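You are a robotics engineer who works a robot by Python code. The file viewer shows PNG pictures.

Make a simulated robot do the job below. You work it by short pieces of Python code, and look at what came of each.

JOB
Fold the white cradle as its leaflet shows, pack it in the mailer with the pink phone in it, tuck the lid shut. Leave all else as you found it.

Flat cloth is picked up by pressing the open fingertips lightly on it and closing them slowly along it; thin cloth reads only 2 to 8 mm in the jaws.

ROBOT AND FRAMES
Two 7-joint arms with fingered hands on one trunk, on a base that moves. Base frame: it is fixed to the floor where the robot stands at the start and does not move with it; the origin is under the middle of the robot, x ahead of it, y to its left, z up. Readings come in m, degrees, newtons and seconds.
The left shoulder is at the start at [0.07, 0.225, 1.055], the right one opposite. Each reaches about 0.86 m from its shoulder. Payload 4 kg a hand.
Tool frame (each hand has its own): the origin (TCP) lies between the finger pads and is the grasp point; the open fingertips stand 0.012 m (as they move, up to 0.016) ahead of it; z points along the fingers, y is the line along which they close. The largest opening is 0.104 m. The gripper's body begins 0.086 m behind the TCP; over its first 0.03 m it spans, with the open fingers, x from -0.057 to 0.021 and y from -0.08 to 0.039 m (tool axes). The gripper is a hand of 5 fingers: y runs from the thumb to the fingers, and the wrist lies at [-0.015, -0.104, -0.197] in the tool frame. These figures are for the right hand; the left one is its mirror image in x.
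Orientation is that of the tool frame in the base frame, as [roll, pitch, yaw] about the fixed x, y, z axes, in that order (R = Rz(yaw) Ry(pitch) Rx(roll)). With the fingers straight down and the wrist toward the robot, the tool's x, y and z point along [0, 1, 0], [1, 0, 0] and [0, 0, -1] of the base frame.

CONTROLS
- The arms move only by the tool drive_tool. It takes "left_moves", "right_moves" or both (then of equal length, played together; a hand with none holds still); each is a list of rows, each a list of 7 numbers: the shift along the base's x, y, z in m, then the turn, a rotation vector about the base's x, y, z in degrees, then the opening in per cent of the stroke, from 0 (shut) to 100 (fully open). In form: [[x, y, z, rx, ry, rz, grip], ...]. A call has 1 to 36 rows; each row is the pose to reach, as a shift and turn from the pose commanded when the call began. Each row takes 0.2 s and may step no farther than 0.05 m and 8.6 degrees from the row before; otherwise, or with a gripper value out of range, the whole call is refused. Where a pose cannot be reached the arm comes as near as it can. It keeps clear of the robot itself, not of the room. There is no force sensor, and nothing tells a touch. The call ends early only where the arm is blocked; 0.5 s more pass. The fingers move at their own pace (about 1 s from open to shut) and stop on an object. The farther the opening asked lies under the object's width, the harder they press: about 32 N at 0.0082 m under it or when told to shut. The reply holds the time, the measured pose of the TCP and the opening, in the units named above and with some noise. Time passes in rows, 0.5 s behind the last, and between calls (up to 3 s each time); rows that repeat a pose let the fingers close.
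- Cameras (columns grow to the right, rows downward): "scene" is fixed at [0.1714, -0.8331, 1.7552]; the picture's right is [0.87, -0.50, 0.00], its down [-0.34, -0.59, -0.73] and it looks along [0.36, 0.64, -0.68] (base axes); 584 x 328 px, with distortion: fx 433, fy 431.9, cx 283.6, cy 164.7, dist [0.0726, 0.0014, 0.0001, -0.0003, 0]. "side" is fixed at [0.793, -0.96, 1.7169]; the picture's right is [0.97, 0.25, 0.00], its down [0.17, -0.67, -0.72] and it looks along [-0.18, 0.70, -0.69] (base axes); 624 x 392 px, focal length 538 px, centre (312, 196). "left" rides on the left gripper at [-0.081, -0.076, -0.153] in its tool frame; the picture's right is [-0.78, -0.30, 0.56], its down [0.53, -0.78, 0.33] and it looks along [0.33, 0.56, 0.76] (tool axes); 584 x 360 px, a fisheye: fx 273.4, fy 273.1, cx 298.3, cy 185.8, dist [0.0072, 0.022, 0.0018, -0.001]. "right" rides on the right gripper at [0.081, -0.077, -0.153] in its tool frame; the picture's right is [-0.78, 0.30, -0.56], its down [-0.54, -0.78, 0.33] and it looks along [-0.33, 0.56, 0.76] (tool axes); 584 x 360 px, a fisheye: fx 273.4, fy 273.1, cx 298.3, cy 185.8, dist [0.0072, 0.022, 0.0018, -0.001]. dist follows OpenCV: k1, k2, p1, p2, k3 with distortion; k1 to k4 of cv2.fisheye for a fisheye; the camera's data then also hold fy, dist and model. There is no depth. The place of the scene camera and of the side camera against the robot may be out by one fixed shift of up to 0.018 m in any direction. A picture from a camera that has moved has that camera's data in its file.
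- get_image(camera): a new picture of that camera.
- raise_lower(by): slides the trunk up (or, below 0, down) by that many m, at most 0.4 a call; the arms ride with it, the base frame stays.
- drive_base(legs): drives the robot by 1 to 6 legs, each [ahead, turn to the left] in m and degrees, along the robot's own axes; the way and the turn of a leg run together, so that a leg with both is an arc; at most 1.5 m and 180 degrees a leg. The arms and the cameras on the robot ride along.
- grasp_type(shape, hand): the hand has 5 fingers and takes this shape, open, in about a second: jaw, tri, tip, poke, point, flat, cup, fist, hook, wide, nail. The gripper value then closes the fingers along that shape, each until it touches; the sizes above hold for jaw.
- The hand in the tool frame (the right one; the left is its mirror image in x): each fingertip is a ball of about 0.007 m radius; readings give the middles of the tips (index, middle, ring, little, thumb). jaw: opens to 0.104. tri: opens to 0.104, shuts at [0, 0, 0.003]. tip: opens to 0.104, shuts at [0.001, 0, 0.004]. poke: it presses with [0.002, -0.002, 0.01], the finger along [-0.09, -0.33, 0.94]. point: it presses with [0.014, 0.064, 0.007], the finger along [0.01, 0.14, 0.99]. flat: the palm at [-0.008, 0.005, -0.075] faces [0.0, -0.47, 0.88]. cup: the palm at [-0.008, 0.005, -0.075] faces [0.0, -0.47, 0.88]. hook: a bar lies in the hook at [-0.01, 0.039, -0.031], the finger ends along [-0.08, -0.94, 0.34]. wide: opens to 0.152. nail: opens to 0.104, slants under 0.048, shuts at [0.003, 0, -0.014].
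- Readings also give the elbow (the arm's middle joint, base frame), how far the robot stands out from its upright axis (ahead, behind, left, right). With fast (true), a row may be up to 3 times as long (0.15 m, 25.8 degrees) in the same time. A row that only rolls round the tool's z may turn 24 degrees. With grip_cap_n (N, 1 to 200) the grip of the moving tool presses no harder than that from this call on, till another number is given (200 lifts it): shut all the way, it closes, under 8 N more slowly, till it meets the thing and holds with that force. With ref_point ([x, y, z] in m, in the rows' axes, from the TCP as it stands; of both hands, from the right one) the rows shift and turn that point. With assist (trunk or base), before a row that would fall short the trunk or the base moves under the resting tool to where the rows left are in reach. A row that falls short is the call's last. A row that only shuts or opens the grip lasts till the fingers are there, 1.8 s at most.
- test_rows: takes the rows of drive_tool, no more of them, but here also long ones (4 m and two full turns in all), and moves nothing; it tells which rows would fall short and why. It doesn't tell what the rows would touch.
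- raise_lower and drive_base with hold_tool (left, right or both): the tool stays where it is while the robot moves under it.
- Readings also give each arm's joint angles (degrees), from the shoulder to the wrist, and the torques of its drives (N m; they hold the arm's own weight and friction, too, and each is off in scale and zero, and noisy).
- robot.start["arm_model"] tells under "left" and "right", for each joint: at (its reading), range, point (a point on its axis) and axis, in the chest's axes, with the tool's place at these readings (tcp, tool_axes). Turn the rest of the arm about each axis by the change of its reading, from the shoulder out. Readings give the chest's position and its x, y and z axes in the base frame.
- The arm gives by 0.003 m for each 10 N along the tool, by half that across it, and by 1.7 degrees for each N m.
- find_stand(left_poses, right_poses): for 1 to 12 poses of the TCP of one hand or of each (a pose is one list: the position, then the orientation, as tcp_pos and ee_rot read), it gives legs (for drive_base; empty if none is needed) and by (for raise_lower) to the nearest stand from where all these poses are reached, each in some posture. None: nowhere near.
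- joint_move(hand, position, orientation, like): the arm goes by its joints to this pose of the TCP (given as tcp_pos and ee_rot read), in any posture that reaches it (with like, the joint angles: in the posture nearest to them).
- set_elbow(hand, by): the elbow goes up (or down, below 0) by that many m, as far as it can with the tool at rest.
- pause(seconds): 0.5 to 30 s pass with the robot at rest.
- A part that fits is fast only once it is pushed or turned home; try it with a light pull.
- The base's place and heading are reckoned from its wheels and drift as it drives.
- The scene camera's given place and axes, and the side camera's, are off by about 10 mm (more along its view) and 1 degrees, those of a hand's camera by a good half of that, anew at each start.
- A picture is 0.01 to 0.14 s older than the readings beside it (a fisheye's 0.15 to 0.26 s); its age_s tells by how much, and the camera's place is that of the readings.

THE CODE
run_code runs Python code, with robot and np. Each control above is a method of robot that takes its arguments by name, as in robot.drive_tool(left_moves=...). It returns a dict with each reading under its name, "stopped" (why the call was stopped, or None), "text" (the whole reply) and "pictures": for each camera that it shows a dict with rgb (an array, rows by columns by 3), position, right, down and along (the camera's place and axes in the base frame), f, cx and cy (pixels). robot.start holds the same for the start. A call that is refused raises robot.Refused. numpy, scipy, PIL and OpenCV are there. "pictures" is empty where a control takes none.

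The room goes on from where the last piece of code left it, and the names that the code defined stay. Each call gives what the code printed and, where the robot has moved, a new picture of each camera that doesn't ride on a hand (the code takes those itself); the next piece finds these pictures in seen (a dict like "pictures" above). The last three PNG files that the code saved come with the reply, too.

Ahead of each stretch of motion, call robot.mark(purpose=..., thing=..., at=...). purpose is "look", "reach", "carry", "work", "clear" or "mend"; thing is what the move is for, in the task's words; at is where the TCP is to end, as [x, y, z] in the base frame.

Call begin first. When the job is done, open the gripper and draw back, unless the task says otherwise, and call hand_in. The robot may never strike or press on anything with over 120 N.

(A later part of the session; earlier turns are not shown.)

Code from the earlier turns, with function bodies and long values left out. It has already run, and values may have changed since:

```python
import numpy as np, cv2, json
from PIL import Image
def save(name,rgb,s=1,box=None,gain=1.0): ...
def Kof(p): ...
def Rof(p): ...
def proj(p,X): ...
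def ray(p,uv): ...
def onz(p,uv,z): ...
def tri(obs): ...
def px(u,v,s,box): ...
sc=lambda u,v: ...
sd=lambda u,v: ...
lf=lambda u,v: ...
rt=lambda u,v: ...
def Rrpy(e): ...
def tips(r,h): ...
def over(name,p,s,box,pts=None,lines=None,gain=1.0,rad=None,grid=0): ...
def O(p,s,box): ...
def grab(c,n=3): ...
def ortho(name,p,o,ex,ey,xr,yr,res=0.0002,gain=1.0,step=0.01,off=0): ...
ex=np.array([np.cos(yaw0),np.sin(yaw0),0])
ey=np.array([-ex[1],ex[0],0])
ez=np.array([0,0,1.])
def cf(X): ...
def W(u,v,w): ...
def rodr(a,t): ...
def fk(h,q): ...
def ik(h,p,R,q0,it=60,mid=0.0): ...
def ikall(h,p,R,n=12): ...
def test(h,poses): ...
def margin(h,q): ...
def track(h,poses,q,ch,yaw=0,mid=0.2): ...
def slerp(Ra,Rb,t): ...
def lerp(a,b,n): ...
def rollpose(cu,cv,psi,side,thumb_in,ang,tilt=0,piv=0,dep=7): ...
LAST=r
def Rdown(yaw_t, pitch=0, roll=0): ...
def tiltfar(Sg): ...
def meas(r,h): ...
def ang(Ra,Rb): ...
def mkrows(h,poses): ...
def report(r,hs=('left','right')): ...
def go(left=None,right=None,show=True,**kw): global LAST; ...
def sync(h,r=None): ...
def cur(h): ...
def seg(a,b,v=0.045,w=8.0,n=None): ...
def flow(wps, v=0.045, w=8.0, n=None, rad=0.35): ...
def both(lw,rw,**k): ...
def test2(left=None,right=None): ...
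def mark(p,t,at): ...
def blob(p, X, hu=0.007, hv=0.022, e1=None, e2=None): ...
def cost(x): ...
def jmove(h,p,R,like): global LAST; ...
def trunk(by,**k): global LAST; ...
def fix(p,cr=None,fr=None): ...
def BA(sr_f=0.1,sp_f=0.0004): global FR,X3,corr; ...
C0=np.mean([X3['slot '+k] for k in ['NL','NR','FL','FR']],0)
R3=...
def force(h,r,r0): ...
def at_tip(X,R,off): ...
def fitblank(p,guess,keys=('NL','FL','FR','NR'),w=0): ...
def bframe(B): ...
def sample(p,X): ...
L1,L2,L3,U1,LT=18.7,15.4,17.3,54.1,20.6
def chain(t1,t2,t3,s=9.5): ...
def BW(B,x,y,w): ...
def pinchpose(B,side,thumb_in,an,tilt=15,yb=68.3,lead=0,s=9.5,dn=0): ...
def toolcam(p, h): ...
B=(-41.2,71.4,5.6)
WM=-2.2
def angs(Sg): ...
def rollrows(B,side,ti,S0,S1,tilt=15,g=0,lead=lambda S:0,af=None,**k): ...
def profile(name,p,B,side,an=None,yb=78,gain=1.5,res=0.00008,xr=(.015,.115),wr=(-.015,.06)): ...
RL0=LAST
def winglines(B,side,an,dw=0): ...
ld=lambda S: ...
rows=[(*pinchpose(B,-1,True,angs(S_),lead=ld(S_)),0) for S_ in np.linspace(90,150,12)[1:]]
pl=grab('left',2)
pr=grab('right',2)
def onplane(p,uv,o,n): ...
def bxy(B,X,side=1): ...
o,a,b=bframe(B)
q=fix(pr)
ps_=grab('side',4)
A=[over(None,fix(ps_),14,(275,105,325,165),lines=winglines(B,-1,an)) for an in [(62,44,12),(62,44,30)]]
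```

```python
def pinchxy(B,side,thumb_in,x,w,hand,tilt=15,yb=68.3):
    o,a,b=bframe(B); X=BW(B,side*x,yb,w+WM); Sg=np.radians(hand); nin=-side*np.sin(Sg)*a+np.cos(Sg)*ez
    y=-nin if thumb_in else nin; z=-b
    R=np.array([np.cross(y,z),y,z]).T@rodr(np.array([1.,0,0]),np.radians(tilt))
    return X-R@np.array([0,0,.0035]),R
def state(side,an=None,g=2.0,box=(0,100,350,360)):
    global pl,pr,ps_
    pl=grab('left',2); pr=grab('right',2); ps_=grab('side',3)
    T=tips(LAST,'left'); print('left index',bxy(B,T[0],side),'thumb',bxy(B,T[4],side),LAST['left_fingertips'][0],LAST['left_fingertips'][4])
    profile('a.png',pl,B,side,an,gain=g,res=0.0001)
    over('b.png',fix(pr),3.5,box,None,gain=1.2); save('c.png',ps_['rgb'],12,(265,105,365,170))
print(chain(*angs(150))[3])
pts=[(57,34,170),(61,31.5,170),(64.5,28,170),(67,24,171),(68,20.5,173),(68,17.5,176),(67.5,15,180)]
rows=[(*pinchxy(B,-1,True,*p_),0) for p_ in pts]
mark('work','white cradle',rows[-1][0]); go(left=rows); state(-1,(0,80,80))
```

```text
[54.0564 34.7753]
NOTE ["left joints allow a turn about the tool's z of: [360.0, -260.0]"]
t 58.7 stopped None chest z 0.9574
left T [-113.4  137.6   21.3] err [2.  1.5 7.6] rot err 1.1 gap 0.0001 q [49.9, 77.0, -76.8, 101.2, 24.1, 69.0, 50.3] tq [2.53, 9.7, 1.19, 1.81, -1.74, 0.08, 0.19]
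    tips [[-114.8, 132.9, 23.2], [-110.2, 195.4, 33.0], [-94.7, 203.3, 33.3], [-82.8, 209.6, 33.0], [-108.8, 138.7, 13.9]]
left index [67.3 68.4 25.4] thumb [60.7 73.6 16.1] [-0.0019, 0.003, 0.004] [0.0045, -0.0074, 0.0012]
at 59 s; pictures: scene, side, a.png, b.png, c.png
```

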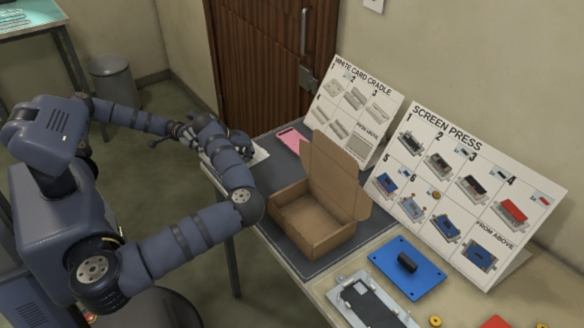

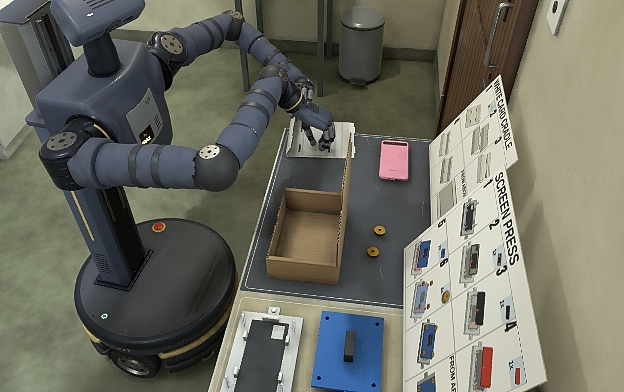

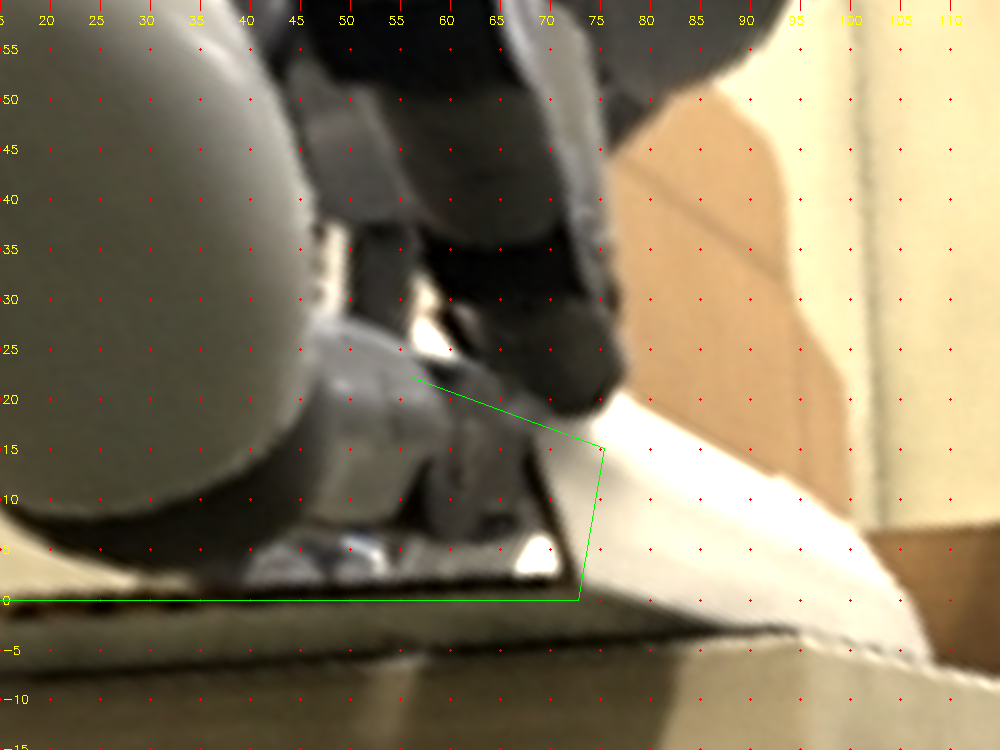

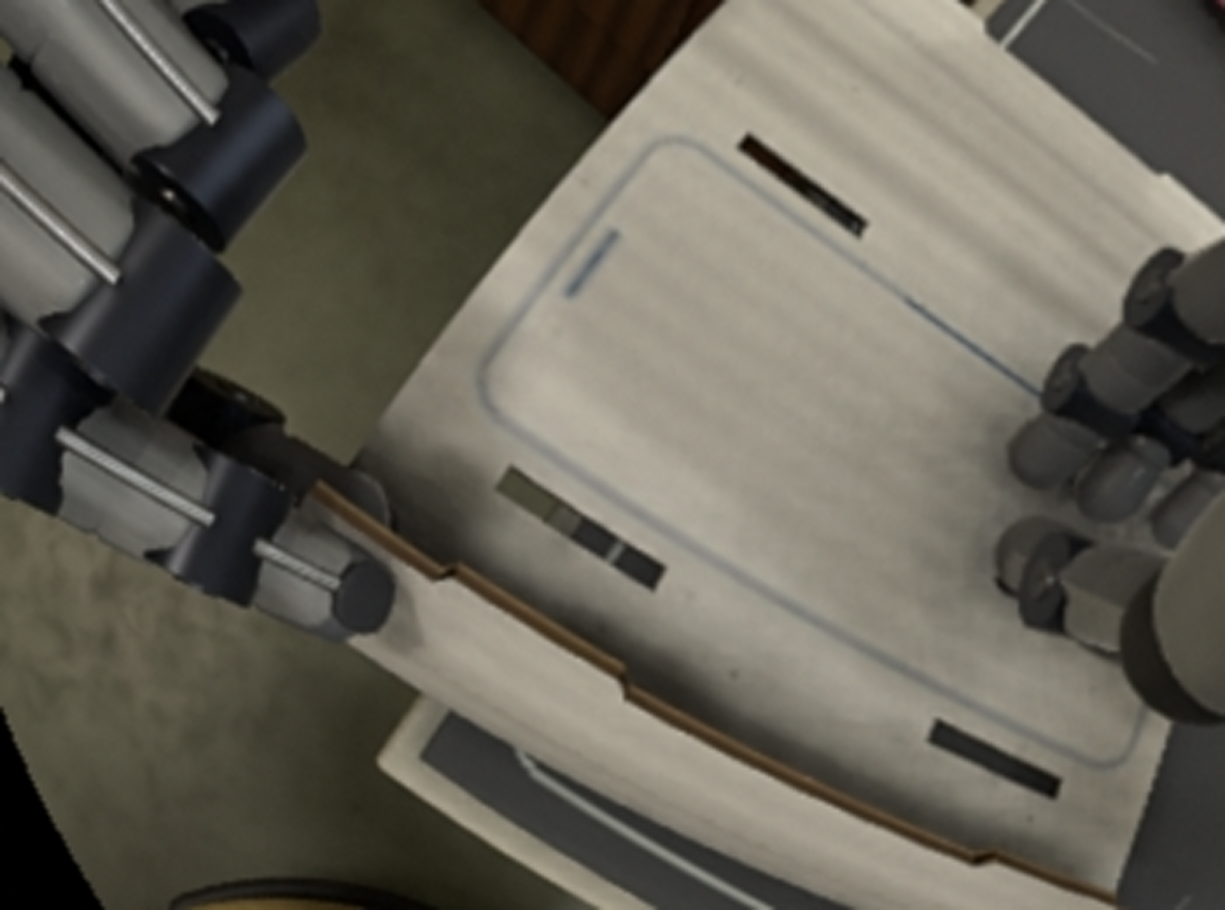

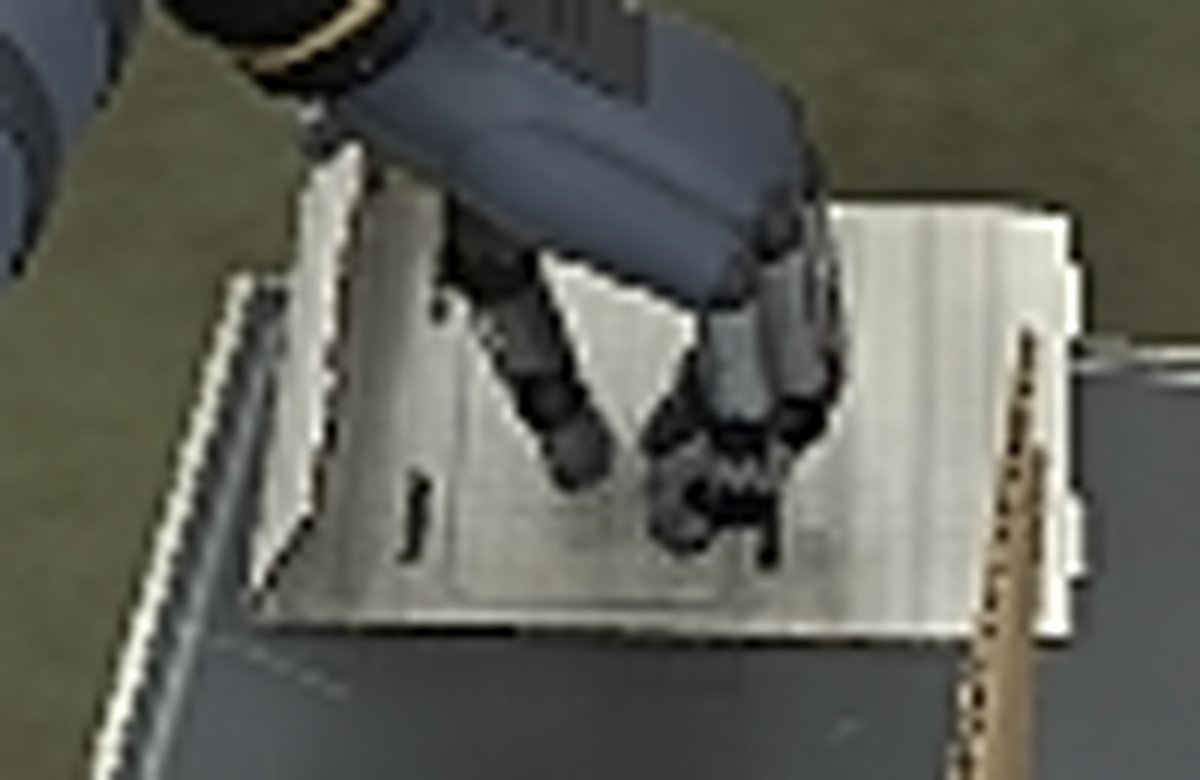

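```python
def twoball(B,side,thumb_in,In,Out,tilt=15,yb=68.3,shut=False):
    In=np.array(In,float);Out=np.array(Out,float); d=In-Out; m=(In+Out)/2
    hand=np.degrees(np.arctan2(-d[0],d[1]))%360
    if hand>340: hand-=360
    dist=np.linalg.norm(d)/np.cos(np.radians(tilt)); g=0 if shut else max(0,(dist-15)/1.04)
    return (*pinchxy(B,side,thumb_in,m[0],m[1],hand,tilt,yb),g),hand
steps=[((66,9),(68.5,27)),((64.5,9),(70,31)),((65,8.5),(67.5,30.5)),((65.5,8),(65,30)),((66,8),(62,29)),((66,8),(60,26.5)),((66,8),(58,24))]
rows=[]
for a_,b_ in steps:
    r_,h_=twoball(B,-1,True,a_,b_); rows.append(r_); print(round(h_),round(r_[2],1))
def densify(h,rows,v=0.045,w=8.0):
    out=[];prev=cur(h)
    for r_ in rows: out+=seg(prev,r_,v=v,w=w); prev=r_
    return out
rows=densify('left',rows)
mark('work','white cradle',rows[-1][0]); go(left=rows); state(-1,(0,100,70))
```

```text
172 3.7
166 8.2
174 7.6
181 7.5
191 6.9
198 4.9
207 3.4
NOTE ["left joints allow a turn about the tool's z of: [270.0, -60.0]"]
t 60.9 stopped None chest z 0.9573
left T [-108.9  137.5   19.1] err [0.5 0.7 4.5] rot err 1.0 gap 0.0046 q [48.5, 79.2, -77.7, 105.0, 30.5, 59.9, 70.1] tq [5.76, 8.57, 5.25, 1.42, 0.25, 0.01, -0.14]
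    tips [[-112.3, 135.2, 21.3], [-101.3, 193.3, 23.8], [-87.9, 202.9, 16.0], [-78.4, 209.7, 12.4], [-103.8, 140.0, 12.3]]
left index [64.5 70.4 23.5] thumb [55.6 74.4 14.5] [-0.0041, 0.0009, 0.0018] [0.0078, -0.0041, -0.0011]
at 61 s; pictures: scene, side, a.png, b.png, c.png
```

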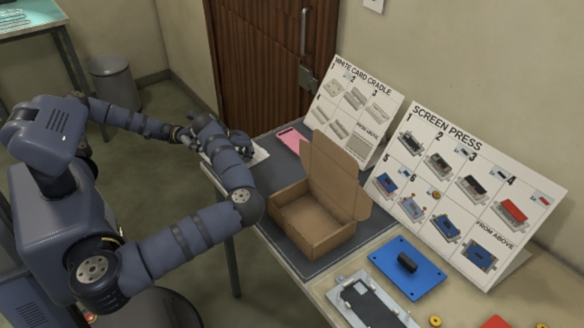

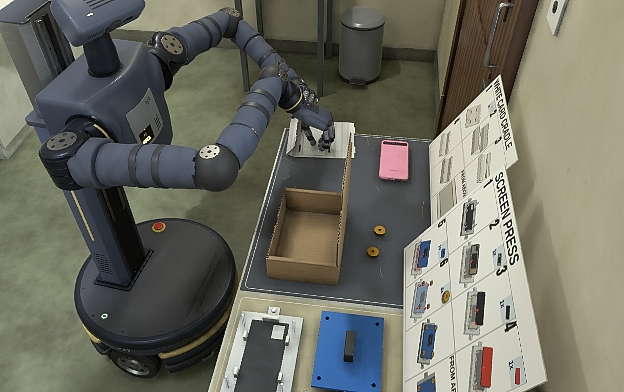

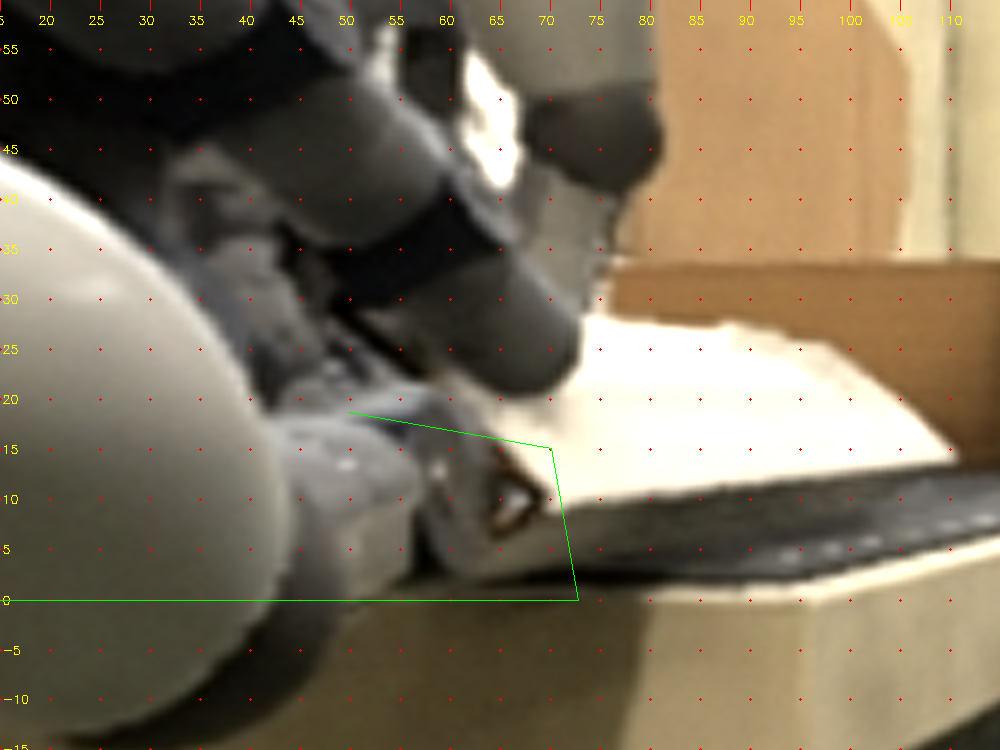

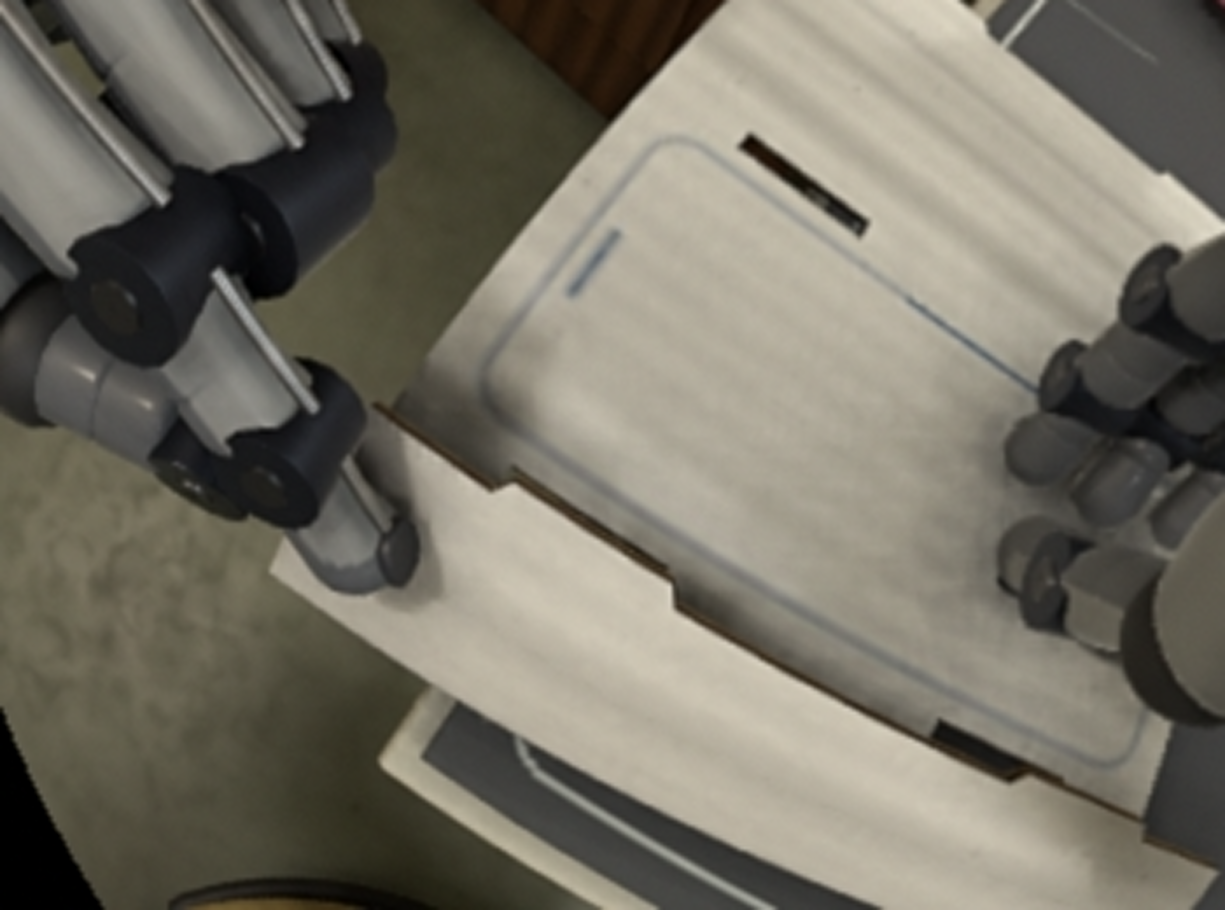

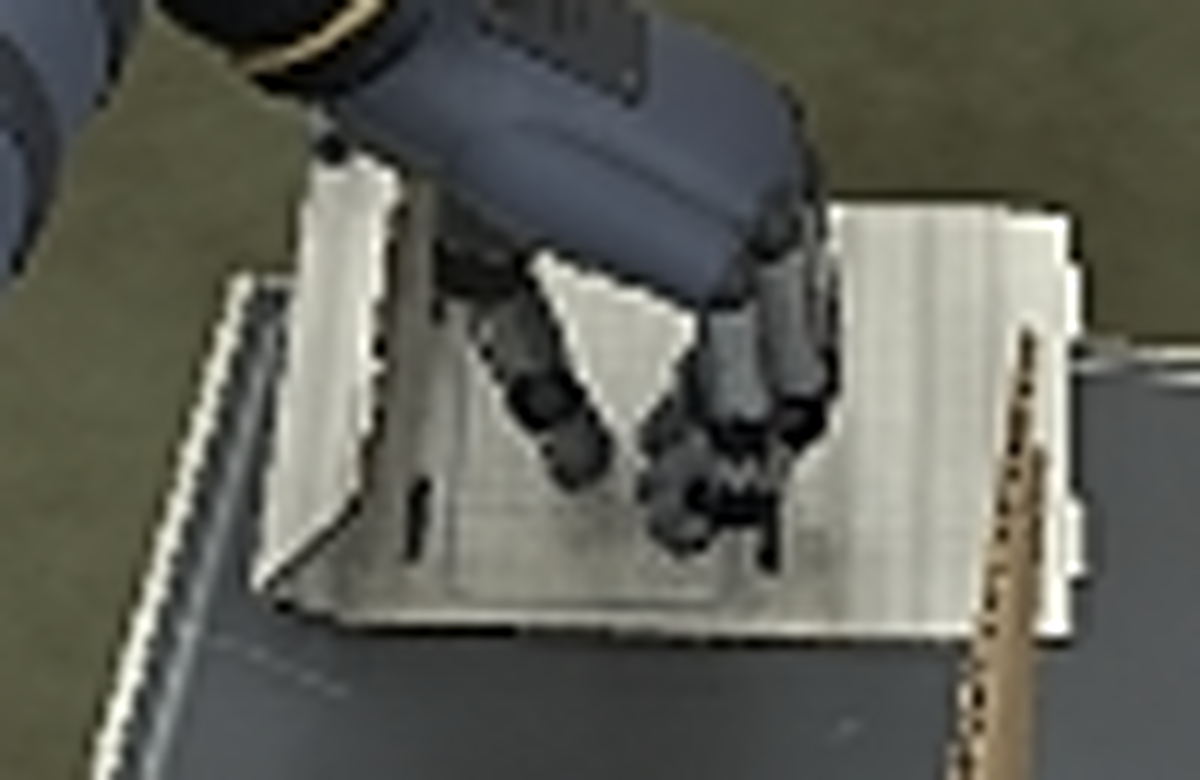

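```python
def topxy(t1,t2,s=14):
    c=chain(t1,t2,0); return c[1]+(c[2]-c[1])*s/L2
rows=[]
for t1,t2,h_ in [(40,104,206),(52,102,206),(65,98,207),(78,93,209),(90,88,212),(100,83,215),(107,79,216)]:
    x,w=topxy(t1,t2); rows.append((*pinchxy(B,-1,True,x,w-0.5,h_),0))
mark('work','white cradle',rows[-1][0]); go(left=rows); state(-1,(107,79,8))
```

```text
NOTE ["left joints allow a turn about the tool's z of: [280.0, -50.0]"]
t 62.7 stopped None chest z 0.957
left T [-84.9 139.1  21.4] err [-2.7 -0.3  7. ] rot err 1.1 gap 0.0025 q [50.5, 77.2, -77.7, 101.7, 30.5, 56.5, 81.6] tq [5.76, 9.29, 3.7, -1.03, -0.31, -1.11, -0.47]
    tips [[-87.0, 138.1, 22.0], [-74.6, 197.4, 26.4], [-62.6, 204.5, 15.7], [-53.5, 210.4, 7.7], [-82.3, 140.8, 12.5]]
left index [39.1 70.8 24.2] thumb [34.1 73.1 14.7] [-0.0021, -0.0006, 0.0011] [0.0075, -0.0058, -0.0001]
at 63 s; pictures: scene, side, a.png, b.png, c.png
```

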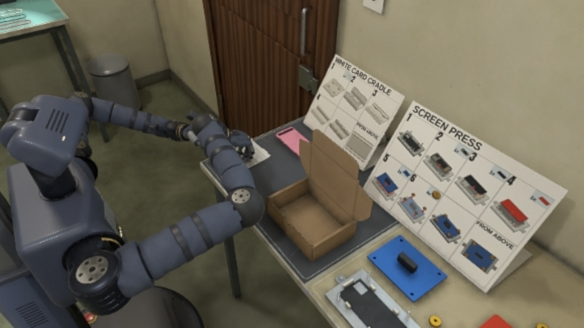

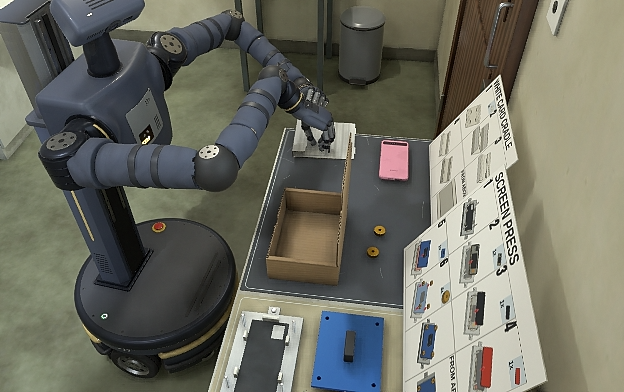

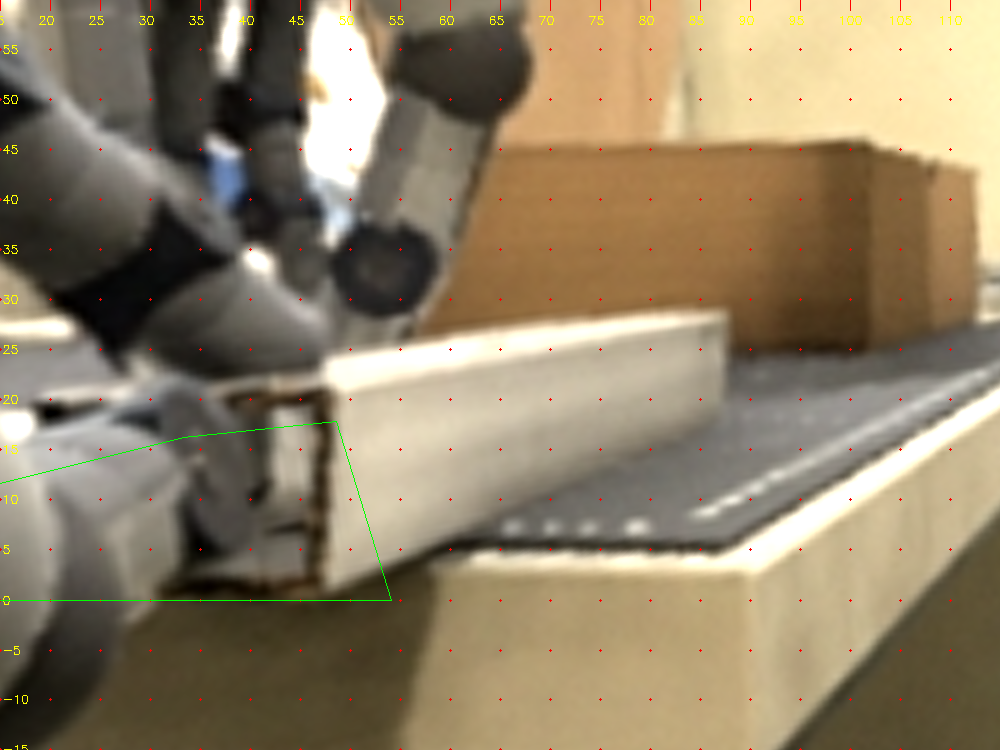

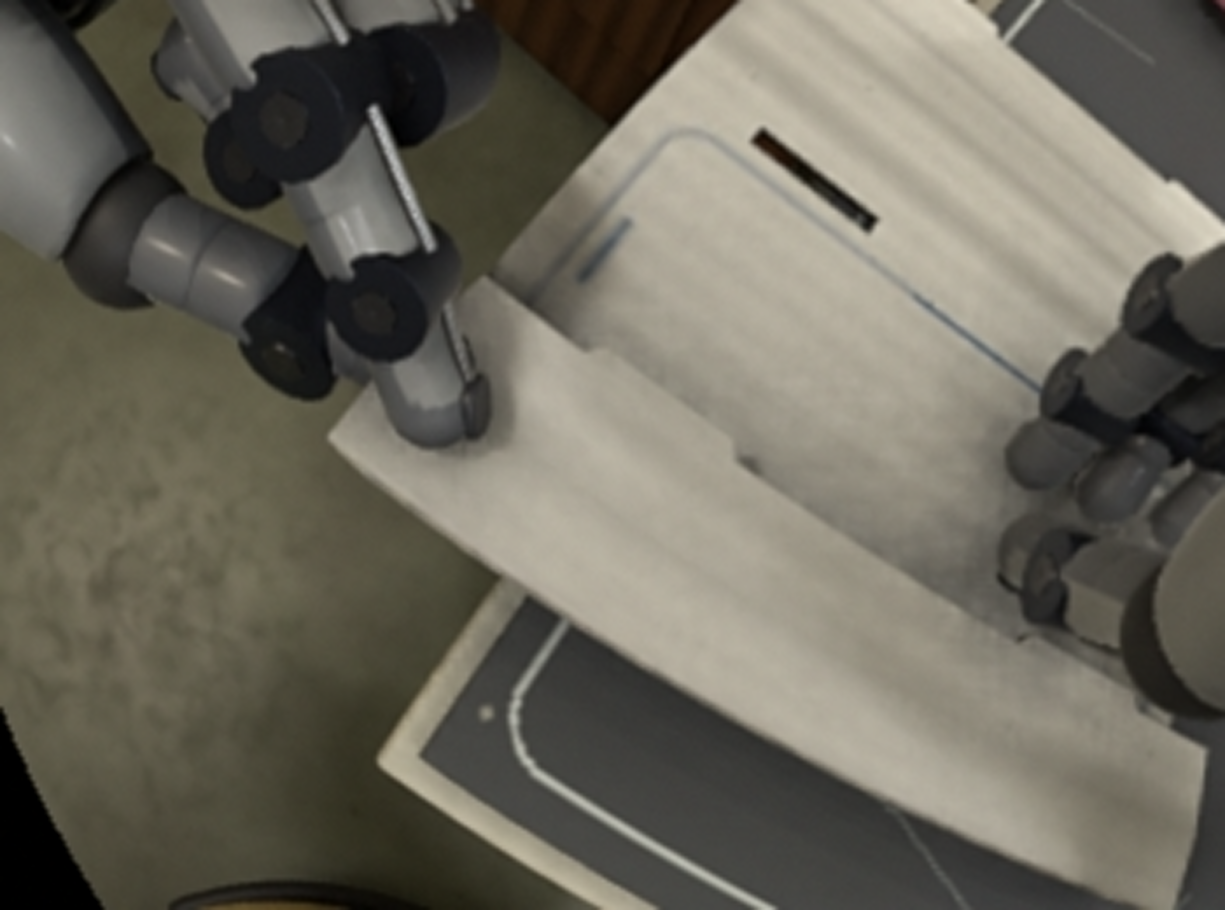

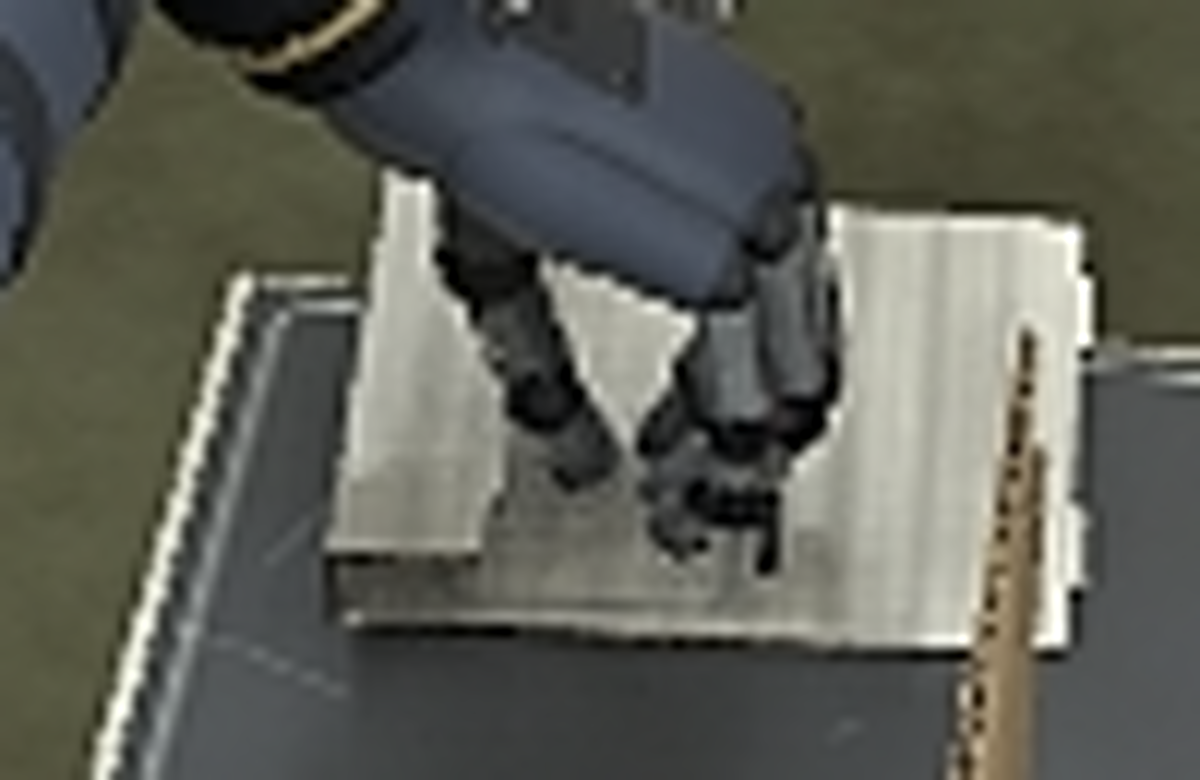

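```python
rows=[(*pinchxy(B,-1,True,36,21,209),3),(*pinchxy(B,-1,True,35,24,202),9),(*pinchxy(B,-1,True,35,26,196),16),(*pinchxy(B,-1,True,35,27,192,yb=76),20),(*pinchxy(B,-1,True,35,27,188,yb=90),20),(*pinchxy(B,-1,True,35,27,186,yb=104),20)]
mark('clear','white cradle',rows[-1][0]); go(left=rows); state(-1,None)
```

```text
NOTE ["left joints allow a turn about the tool's z of: [250.0, -80.0]"]
t 64.5 stopped None chest z 0.9527
left T [-86.4 175.1  26.2] err [0.  0.3 0.5] rot err 0.4 gap 0.0225 q [53.6, 77.6, -78.2, 94.3, 24.6, 71.9, 61.1] tq [8.44, 8.94, 6.85, 1.12, 0.95, 0.68, 0.06]
    tips [[-83.6, 167.1, 43.1], [-82.1, 224.3, 35.1], [-66.8, 233.5, 31.5], [-56.0, 241.8, 29.9], [-88.9, 176.9, 8.6]]
left index [32.9 99.4 45.3] thumb [ 37.2 109.6  10.8] [0.0002, 0.0186, 0.0035] [-0.0005, -0.0177, 0.0027]
at 64 s; pictures: scene, side, a.png, b.png, c.png
```

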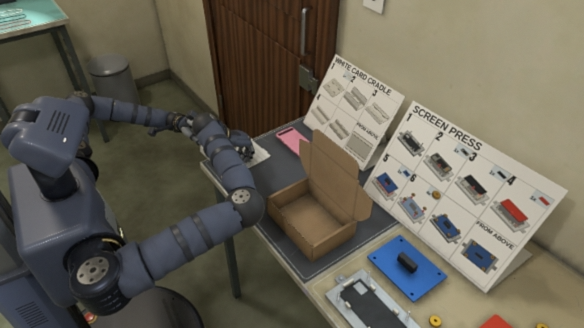

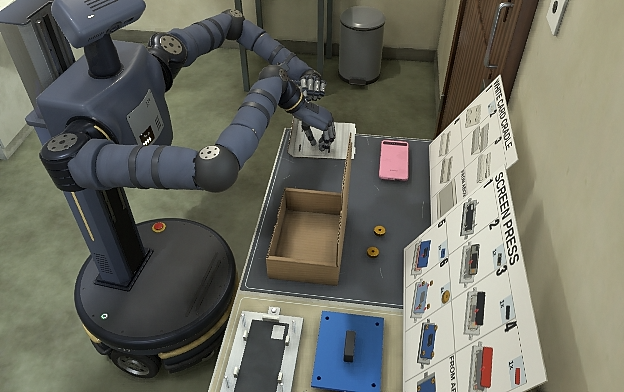

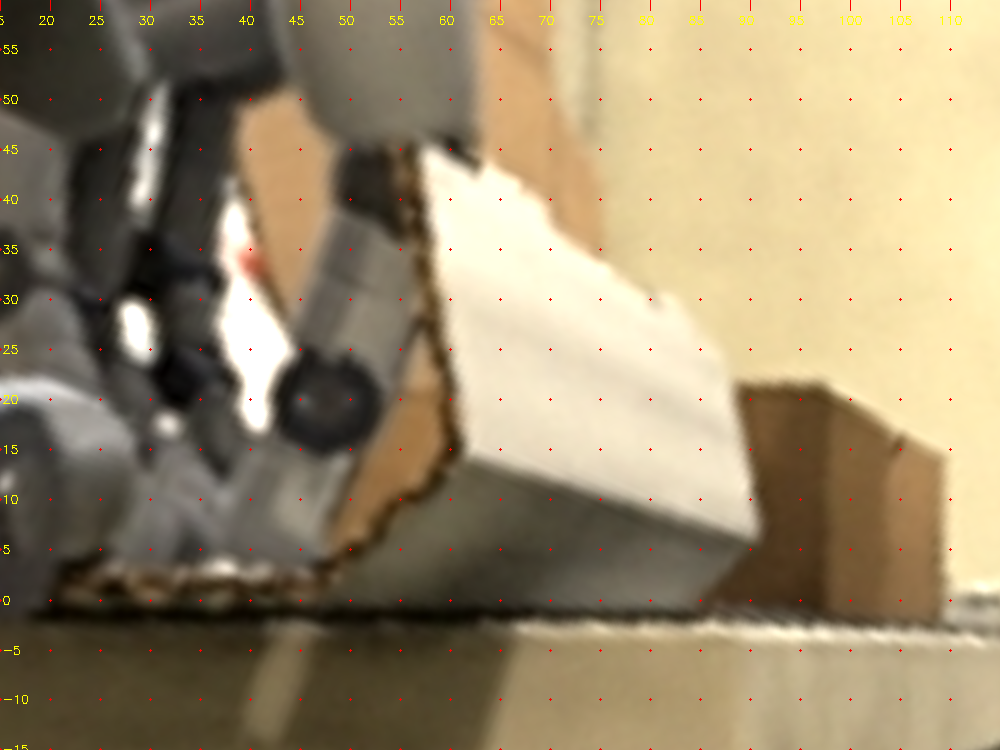

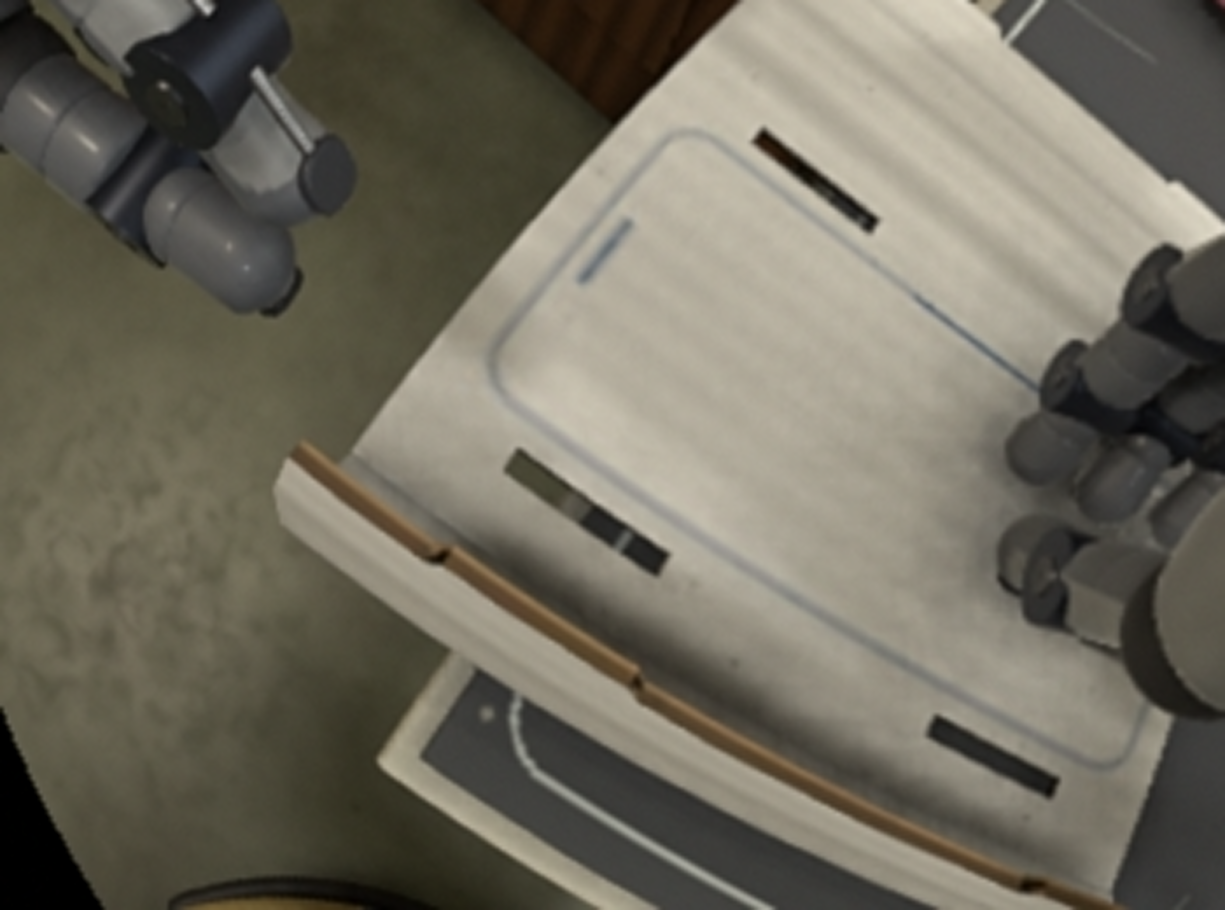

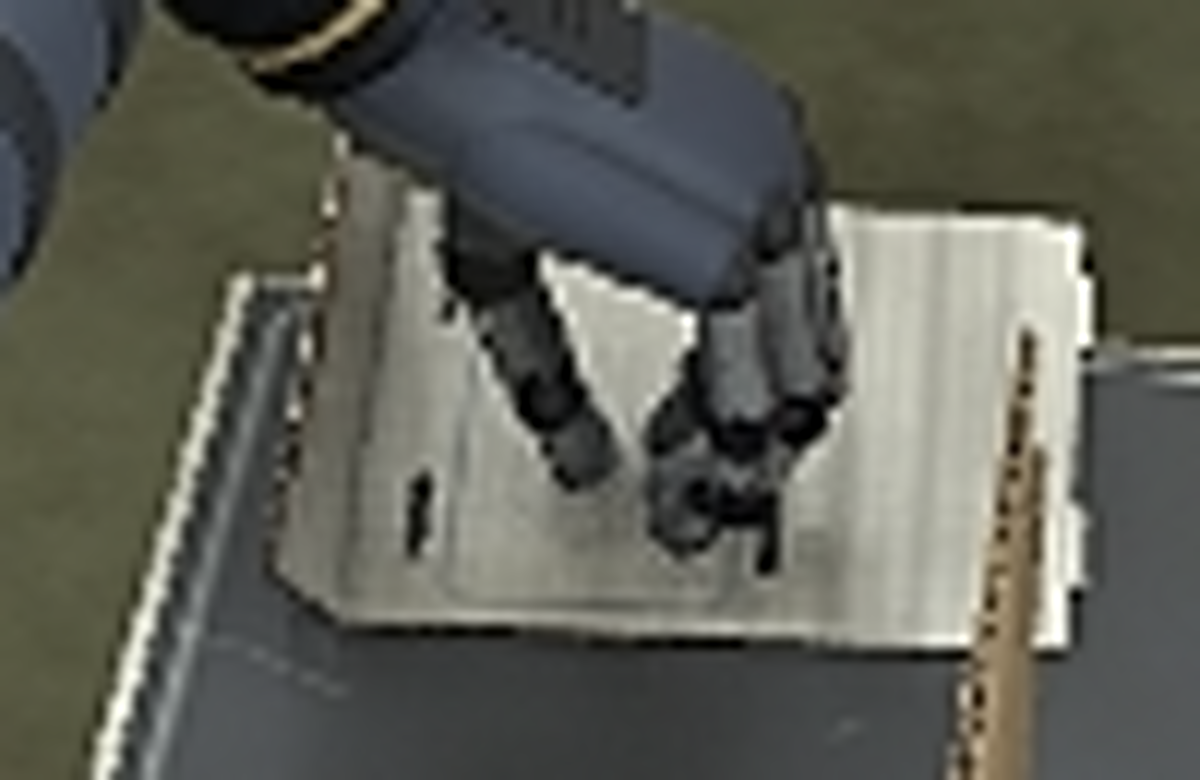

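```python
B1=fitblank(pr,(-38,70,3.5),keys=('FL','NL','NR'),w=-0.5); print(B1)
def sweep_eq(lam,rest,s=13.,yl=48.):
    th=np.array(rest,float)
    for i in range(300):
        r=np.radians(th); M=lam*np.array([s+L2*np.cos(r[2])+L1*np.cos(r[1]+r[2]),s+L2*np.cos(r[2]),s])
        th=th+0.3*(np.array(rest)+M-th)
    return th
def ballon(th,s=13.,r=8.35):
    Sg=np.radians(sum(th)); return chain(*th,s=s)[3]+r*np.array([np.sin(Sg),-np.cos(Sg)])
for lam in np.arange(0,2.3,.2):
    th=sweep_eq(lam,(45,54,0)); print(round(lam,1),th.round(0),'ball',ballon(th).round(1),'tab',chain(*th)[4].round(1))
ortho('a.png',fix(pr),C0,ex,ey,(-.2,.1),(-.05,.17),res=0.00022,gain=1.1)
```

```text
slots [[-3.1, 115.5], [-81.2, 109.3], [-76.4, 25.4]] res 0.68
(np.float64(-39.674430817702955), np.float64(70.21759860753568), np.float64(3.727473737197596))
0.0 [45. 54.  0.] ball [71.1 42.6] tab [61.7 48.8]
0.2 [52. 60.  3.] ball [61.9 44.4] tab [51.1 47.8]
0.4 [59. 65.  5.] ball [53.3 44.1] tab [42.1 44.7]
0.6 [64. 71.  8.] ball [46.  42.2] tab [34.9 40.1]
0.8 [68. 77. 10.] ball [40.1 39.3] tab [29.7 34.9]
1.0 [71. 82. 13.] ball [35.6 35.8] tab [26.3 29.5]
1.2 [73. 87. 16.] ball [32.5 32.2] tab [24.4 24.3]
1.4 [74. 93. 18.] ball [30.4 28.6] tab [23.6 19.6]
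1.6 [74. 98. 21.] ball [29.3 25.3] tab [23.8 15.4]
1.8 [ 74. 103.  23.] ball [28.8 22.2] tab [24.6 11.7]
2.0 [ 73. 108.  26.] ball [28.9 19.4] tab [25.8  8.5]
2.2 [ 71. 112.  29.] ball [29.2 16.8] tab [27.3  5.7]
at 64 s; pictures: a.png
```

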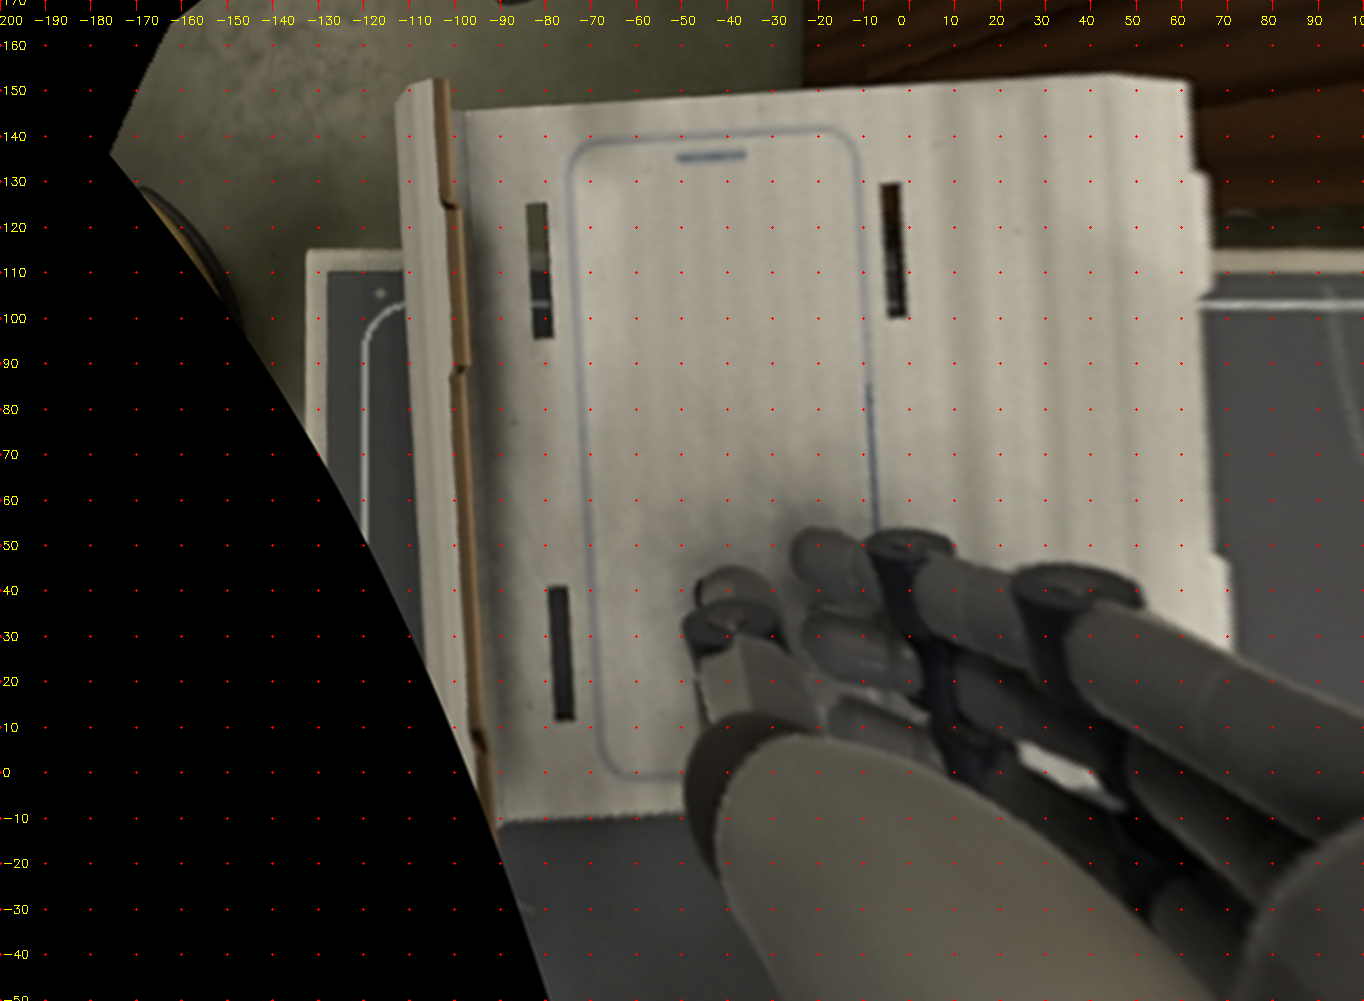

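```python
B=(-39.4,71.0,3.7)
def jaw(B,xf,xt,w,y=0,pitch=0):
    # right hand from above; signed blank x of the finger and thumb ball centres, TCP height w
    g=max(0,(abs(xf-xt)-15)/1.04)
    return (BW(B,(xf+xt)/2,y,w),Rdown(B[2],pitch=pitch),g)
def lidx(B,side,x,w,hand,yb=64,tilt=30,g=45):
    o,a,b=bframe(B); X=BW(B,side*x,yb,w+WM); Sg=np.radians(hand); nin=-side*np.sin(Sg)*a+np.cos(Sg)*ez
    y=-nin; z=-b; R=np.array([np.cross(y,z),y,z]).T@rodr(np.array([1.,0,0]),np.radians(tilt))
    return (X-R@np.array([0,.0075+.00052*g,.0033]),R,g)
Rp=flow([cur('right'),jaw(B,12,-8,45,-20),jaw(B,0,-45,76,-8),jaw(B,-5,-85,70,0),jaw(B,-5,-85,14,0)],v=0.022)+[jaw(B,-5,-85,9),jaw(B,-5,-85,6)]
Lp=flow([cur('left'),lidx(B,-1,70,46,160,yb=96),lidx(B,-1,76,44,150,yb=84),lidx(B,-1,76,43,150,yb=64)],n=len(Rp),v=.022)
sw=[]
for lam in np.arange(0.1,2.05,.19):
    th=sweep_eq(lam,(45,54,0)); Sg=np.radians(sum(th)); c=ballon(th)-3.3*lam*np.array([np.sin(Sg),-np.cos(Sg)])
    sw.append(lidx(B,-1,*c,150+lam*24))
if test2(Lp+sw,Rp):
    mark('reach','white cradle',Rp[-1][0]); go(Lp,Rp); print(force('right',LAST,R3)); state(-1,(45,54,0),box=(0,60,420,360))
```

```text
22 rows: every row is in reach
NOTE ["left joints allow a turn about the tool's z of: [200.0, -90.0]", "right joints allow a turn about the tool's z of: [50.0, -150.0]"]
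t 67.9 stopped None chest z 0.956
left T [-109.3  149.3   17.7] err [-1.2  0.2 -1.3] rot err 0.2 gap 0.0461 q [56.3, 82.2, -74.2, 104.3, 6.1, 64.1, 38.9] tq [7.13, 8.2, 6.83, 1.09, 1.22, 0.46, 0.04]
    tips [[-120.6, 129.4, 38.2], [-115.6, 191.5, 39.3], [-100.9, 200.6, 48.0], [-92.4, 208.5, 56.5], [-95.4, 163.3, -6.9]]
right T [-85.   67.   10.7] err [-0.7 -1.1  4.7] rot err 1.0 gap 0.0646 q [102.7, -2.8, -92.1, 95.6, 64.3, -85.6, 90.6] tq [11.62, 0.31, 3.84, 0.1, 0.62, 0.15, -0.08]
    tips [[-44.4, 75.4, 7.5], [-46.2, 58.1, 7.6], [-42.1, 41.6, 11.3], [-41.2, 26.3, 24.0], [-124.6, 64.9, 6.8]]
[  0.7   0.4 -12.7]
left index [77.3 63.6 40.4] thumb [50.  95.8 -4.7] [-0.0006, 0.0304, 0.0044] [0.0004, -0.0314, 0.003]
at 68 s; pictures: scene, side, a.png, b.png, c.png
```

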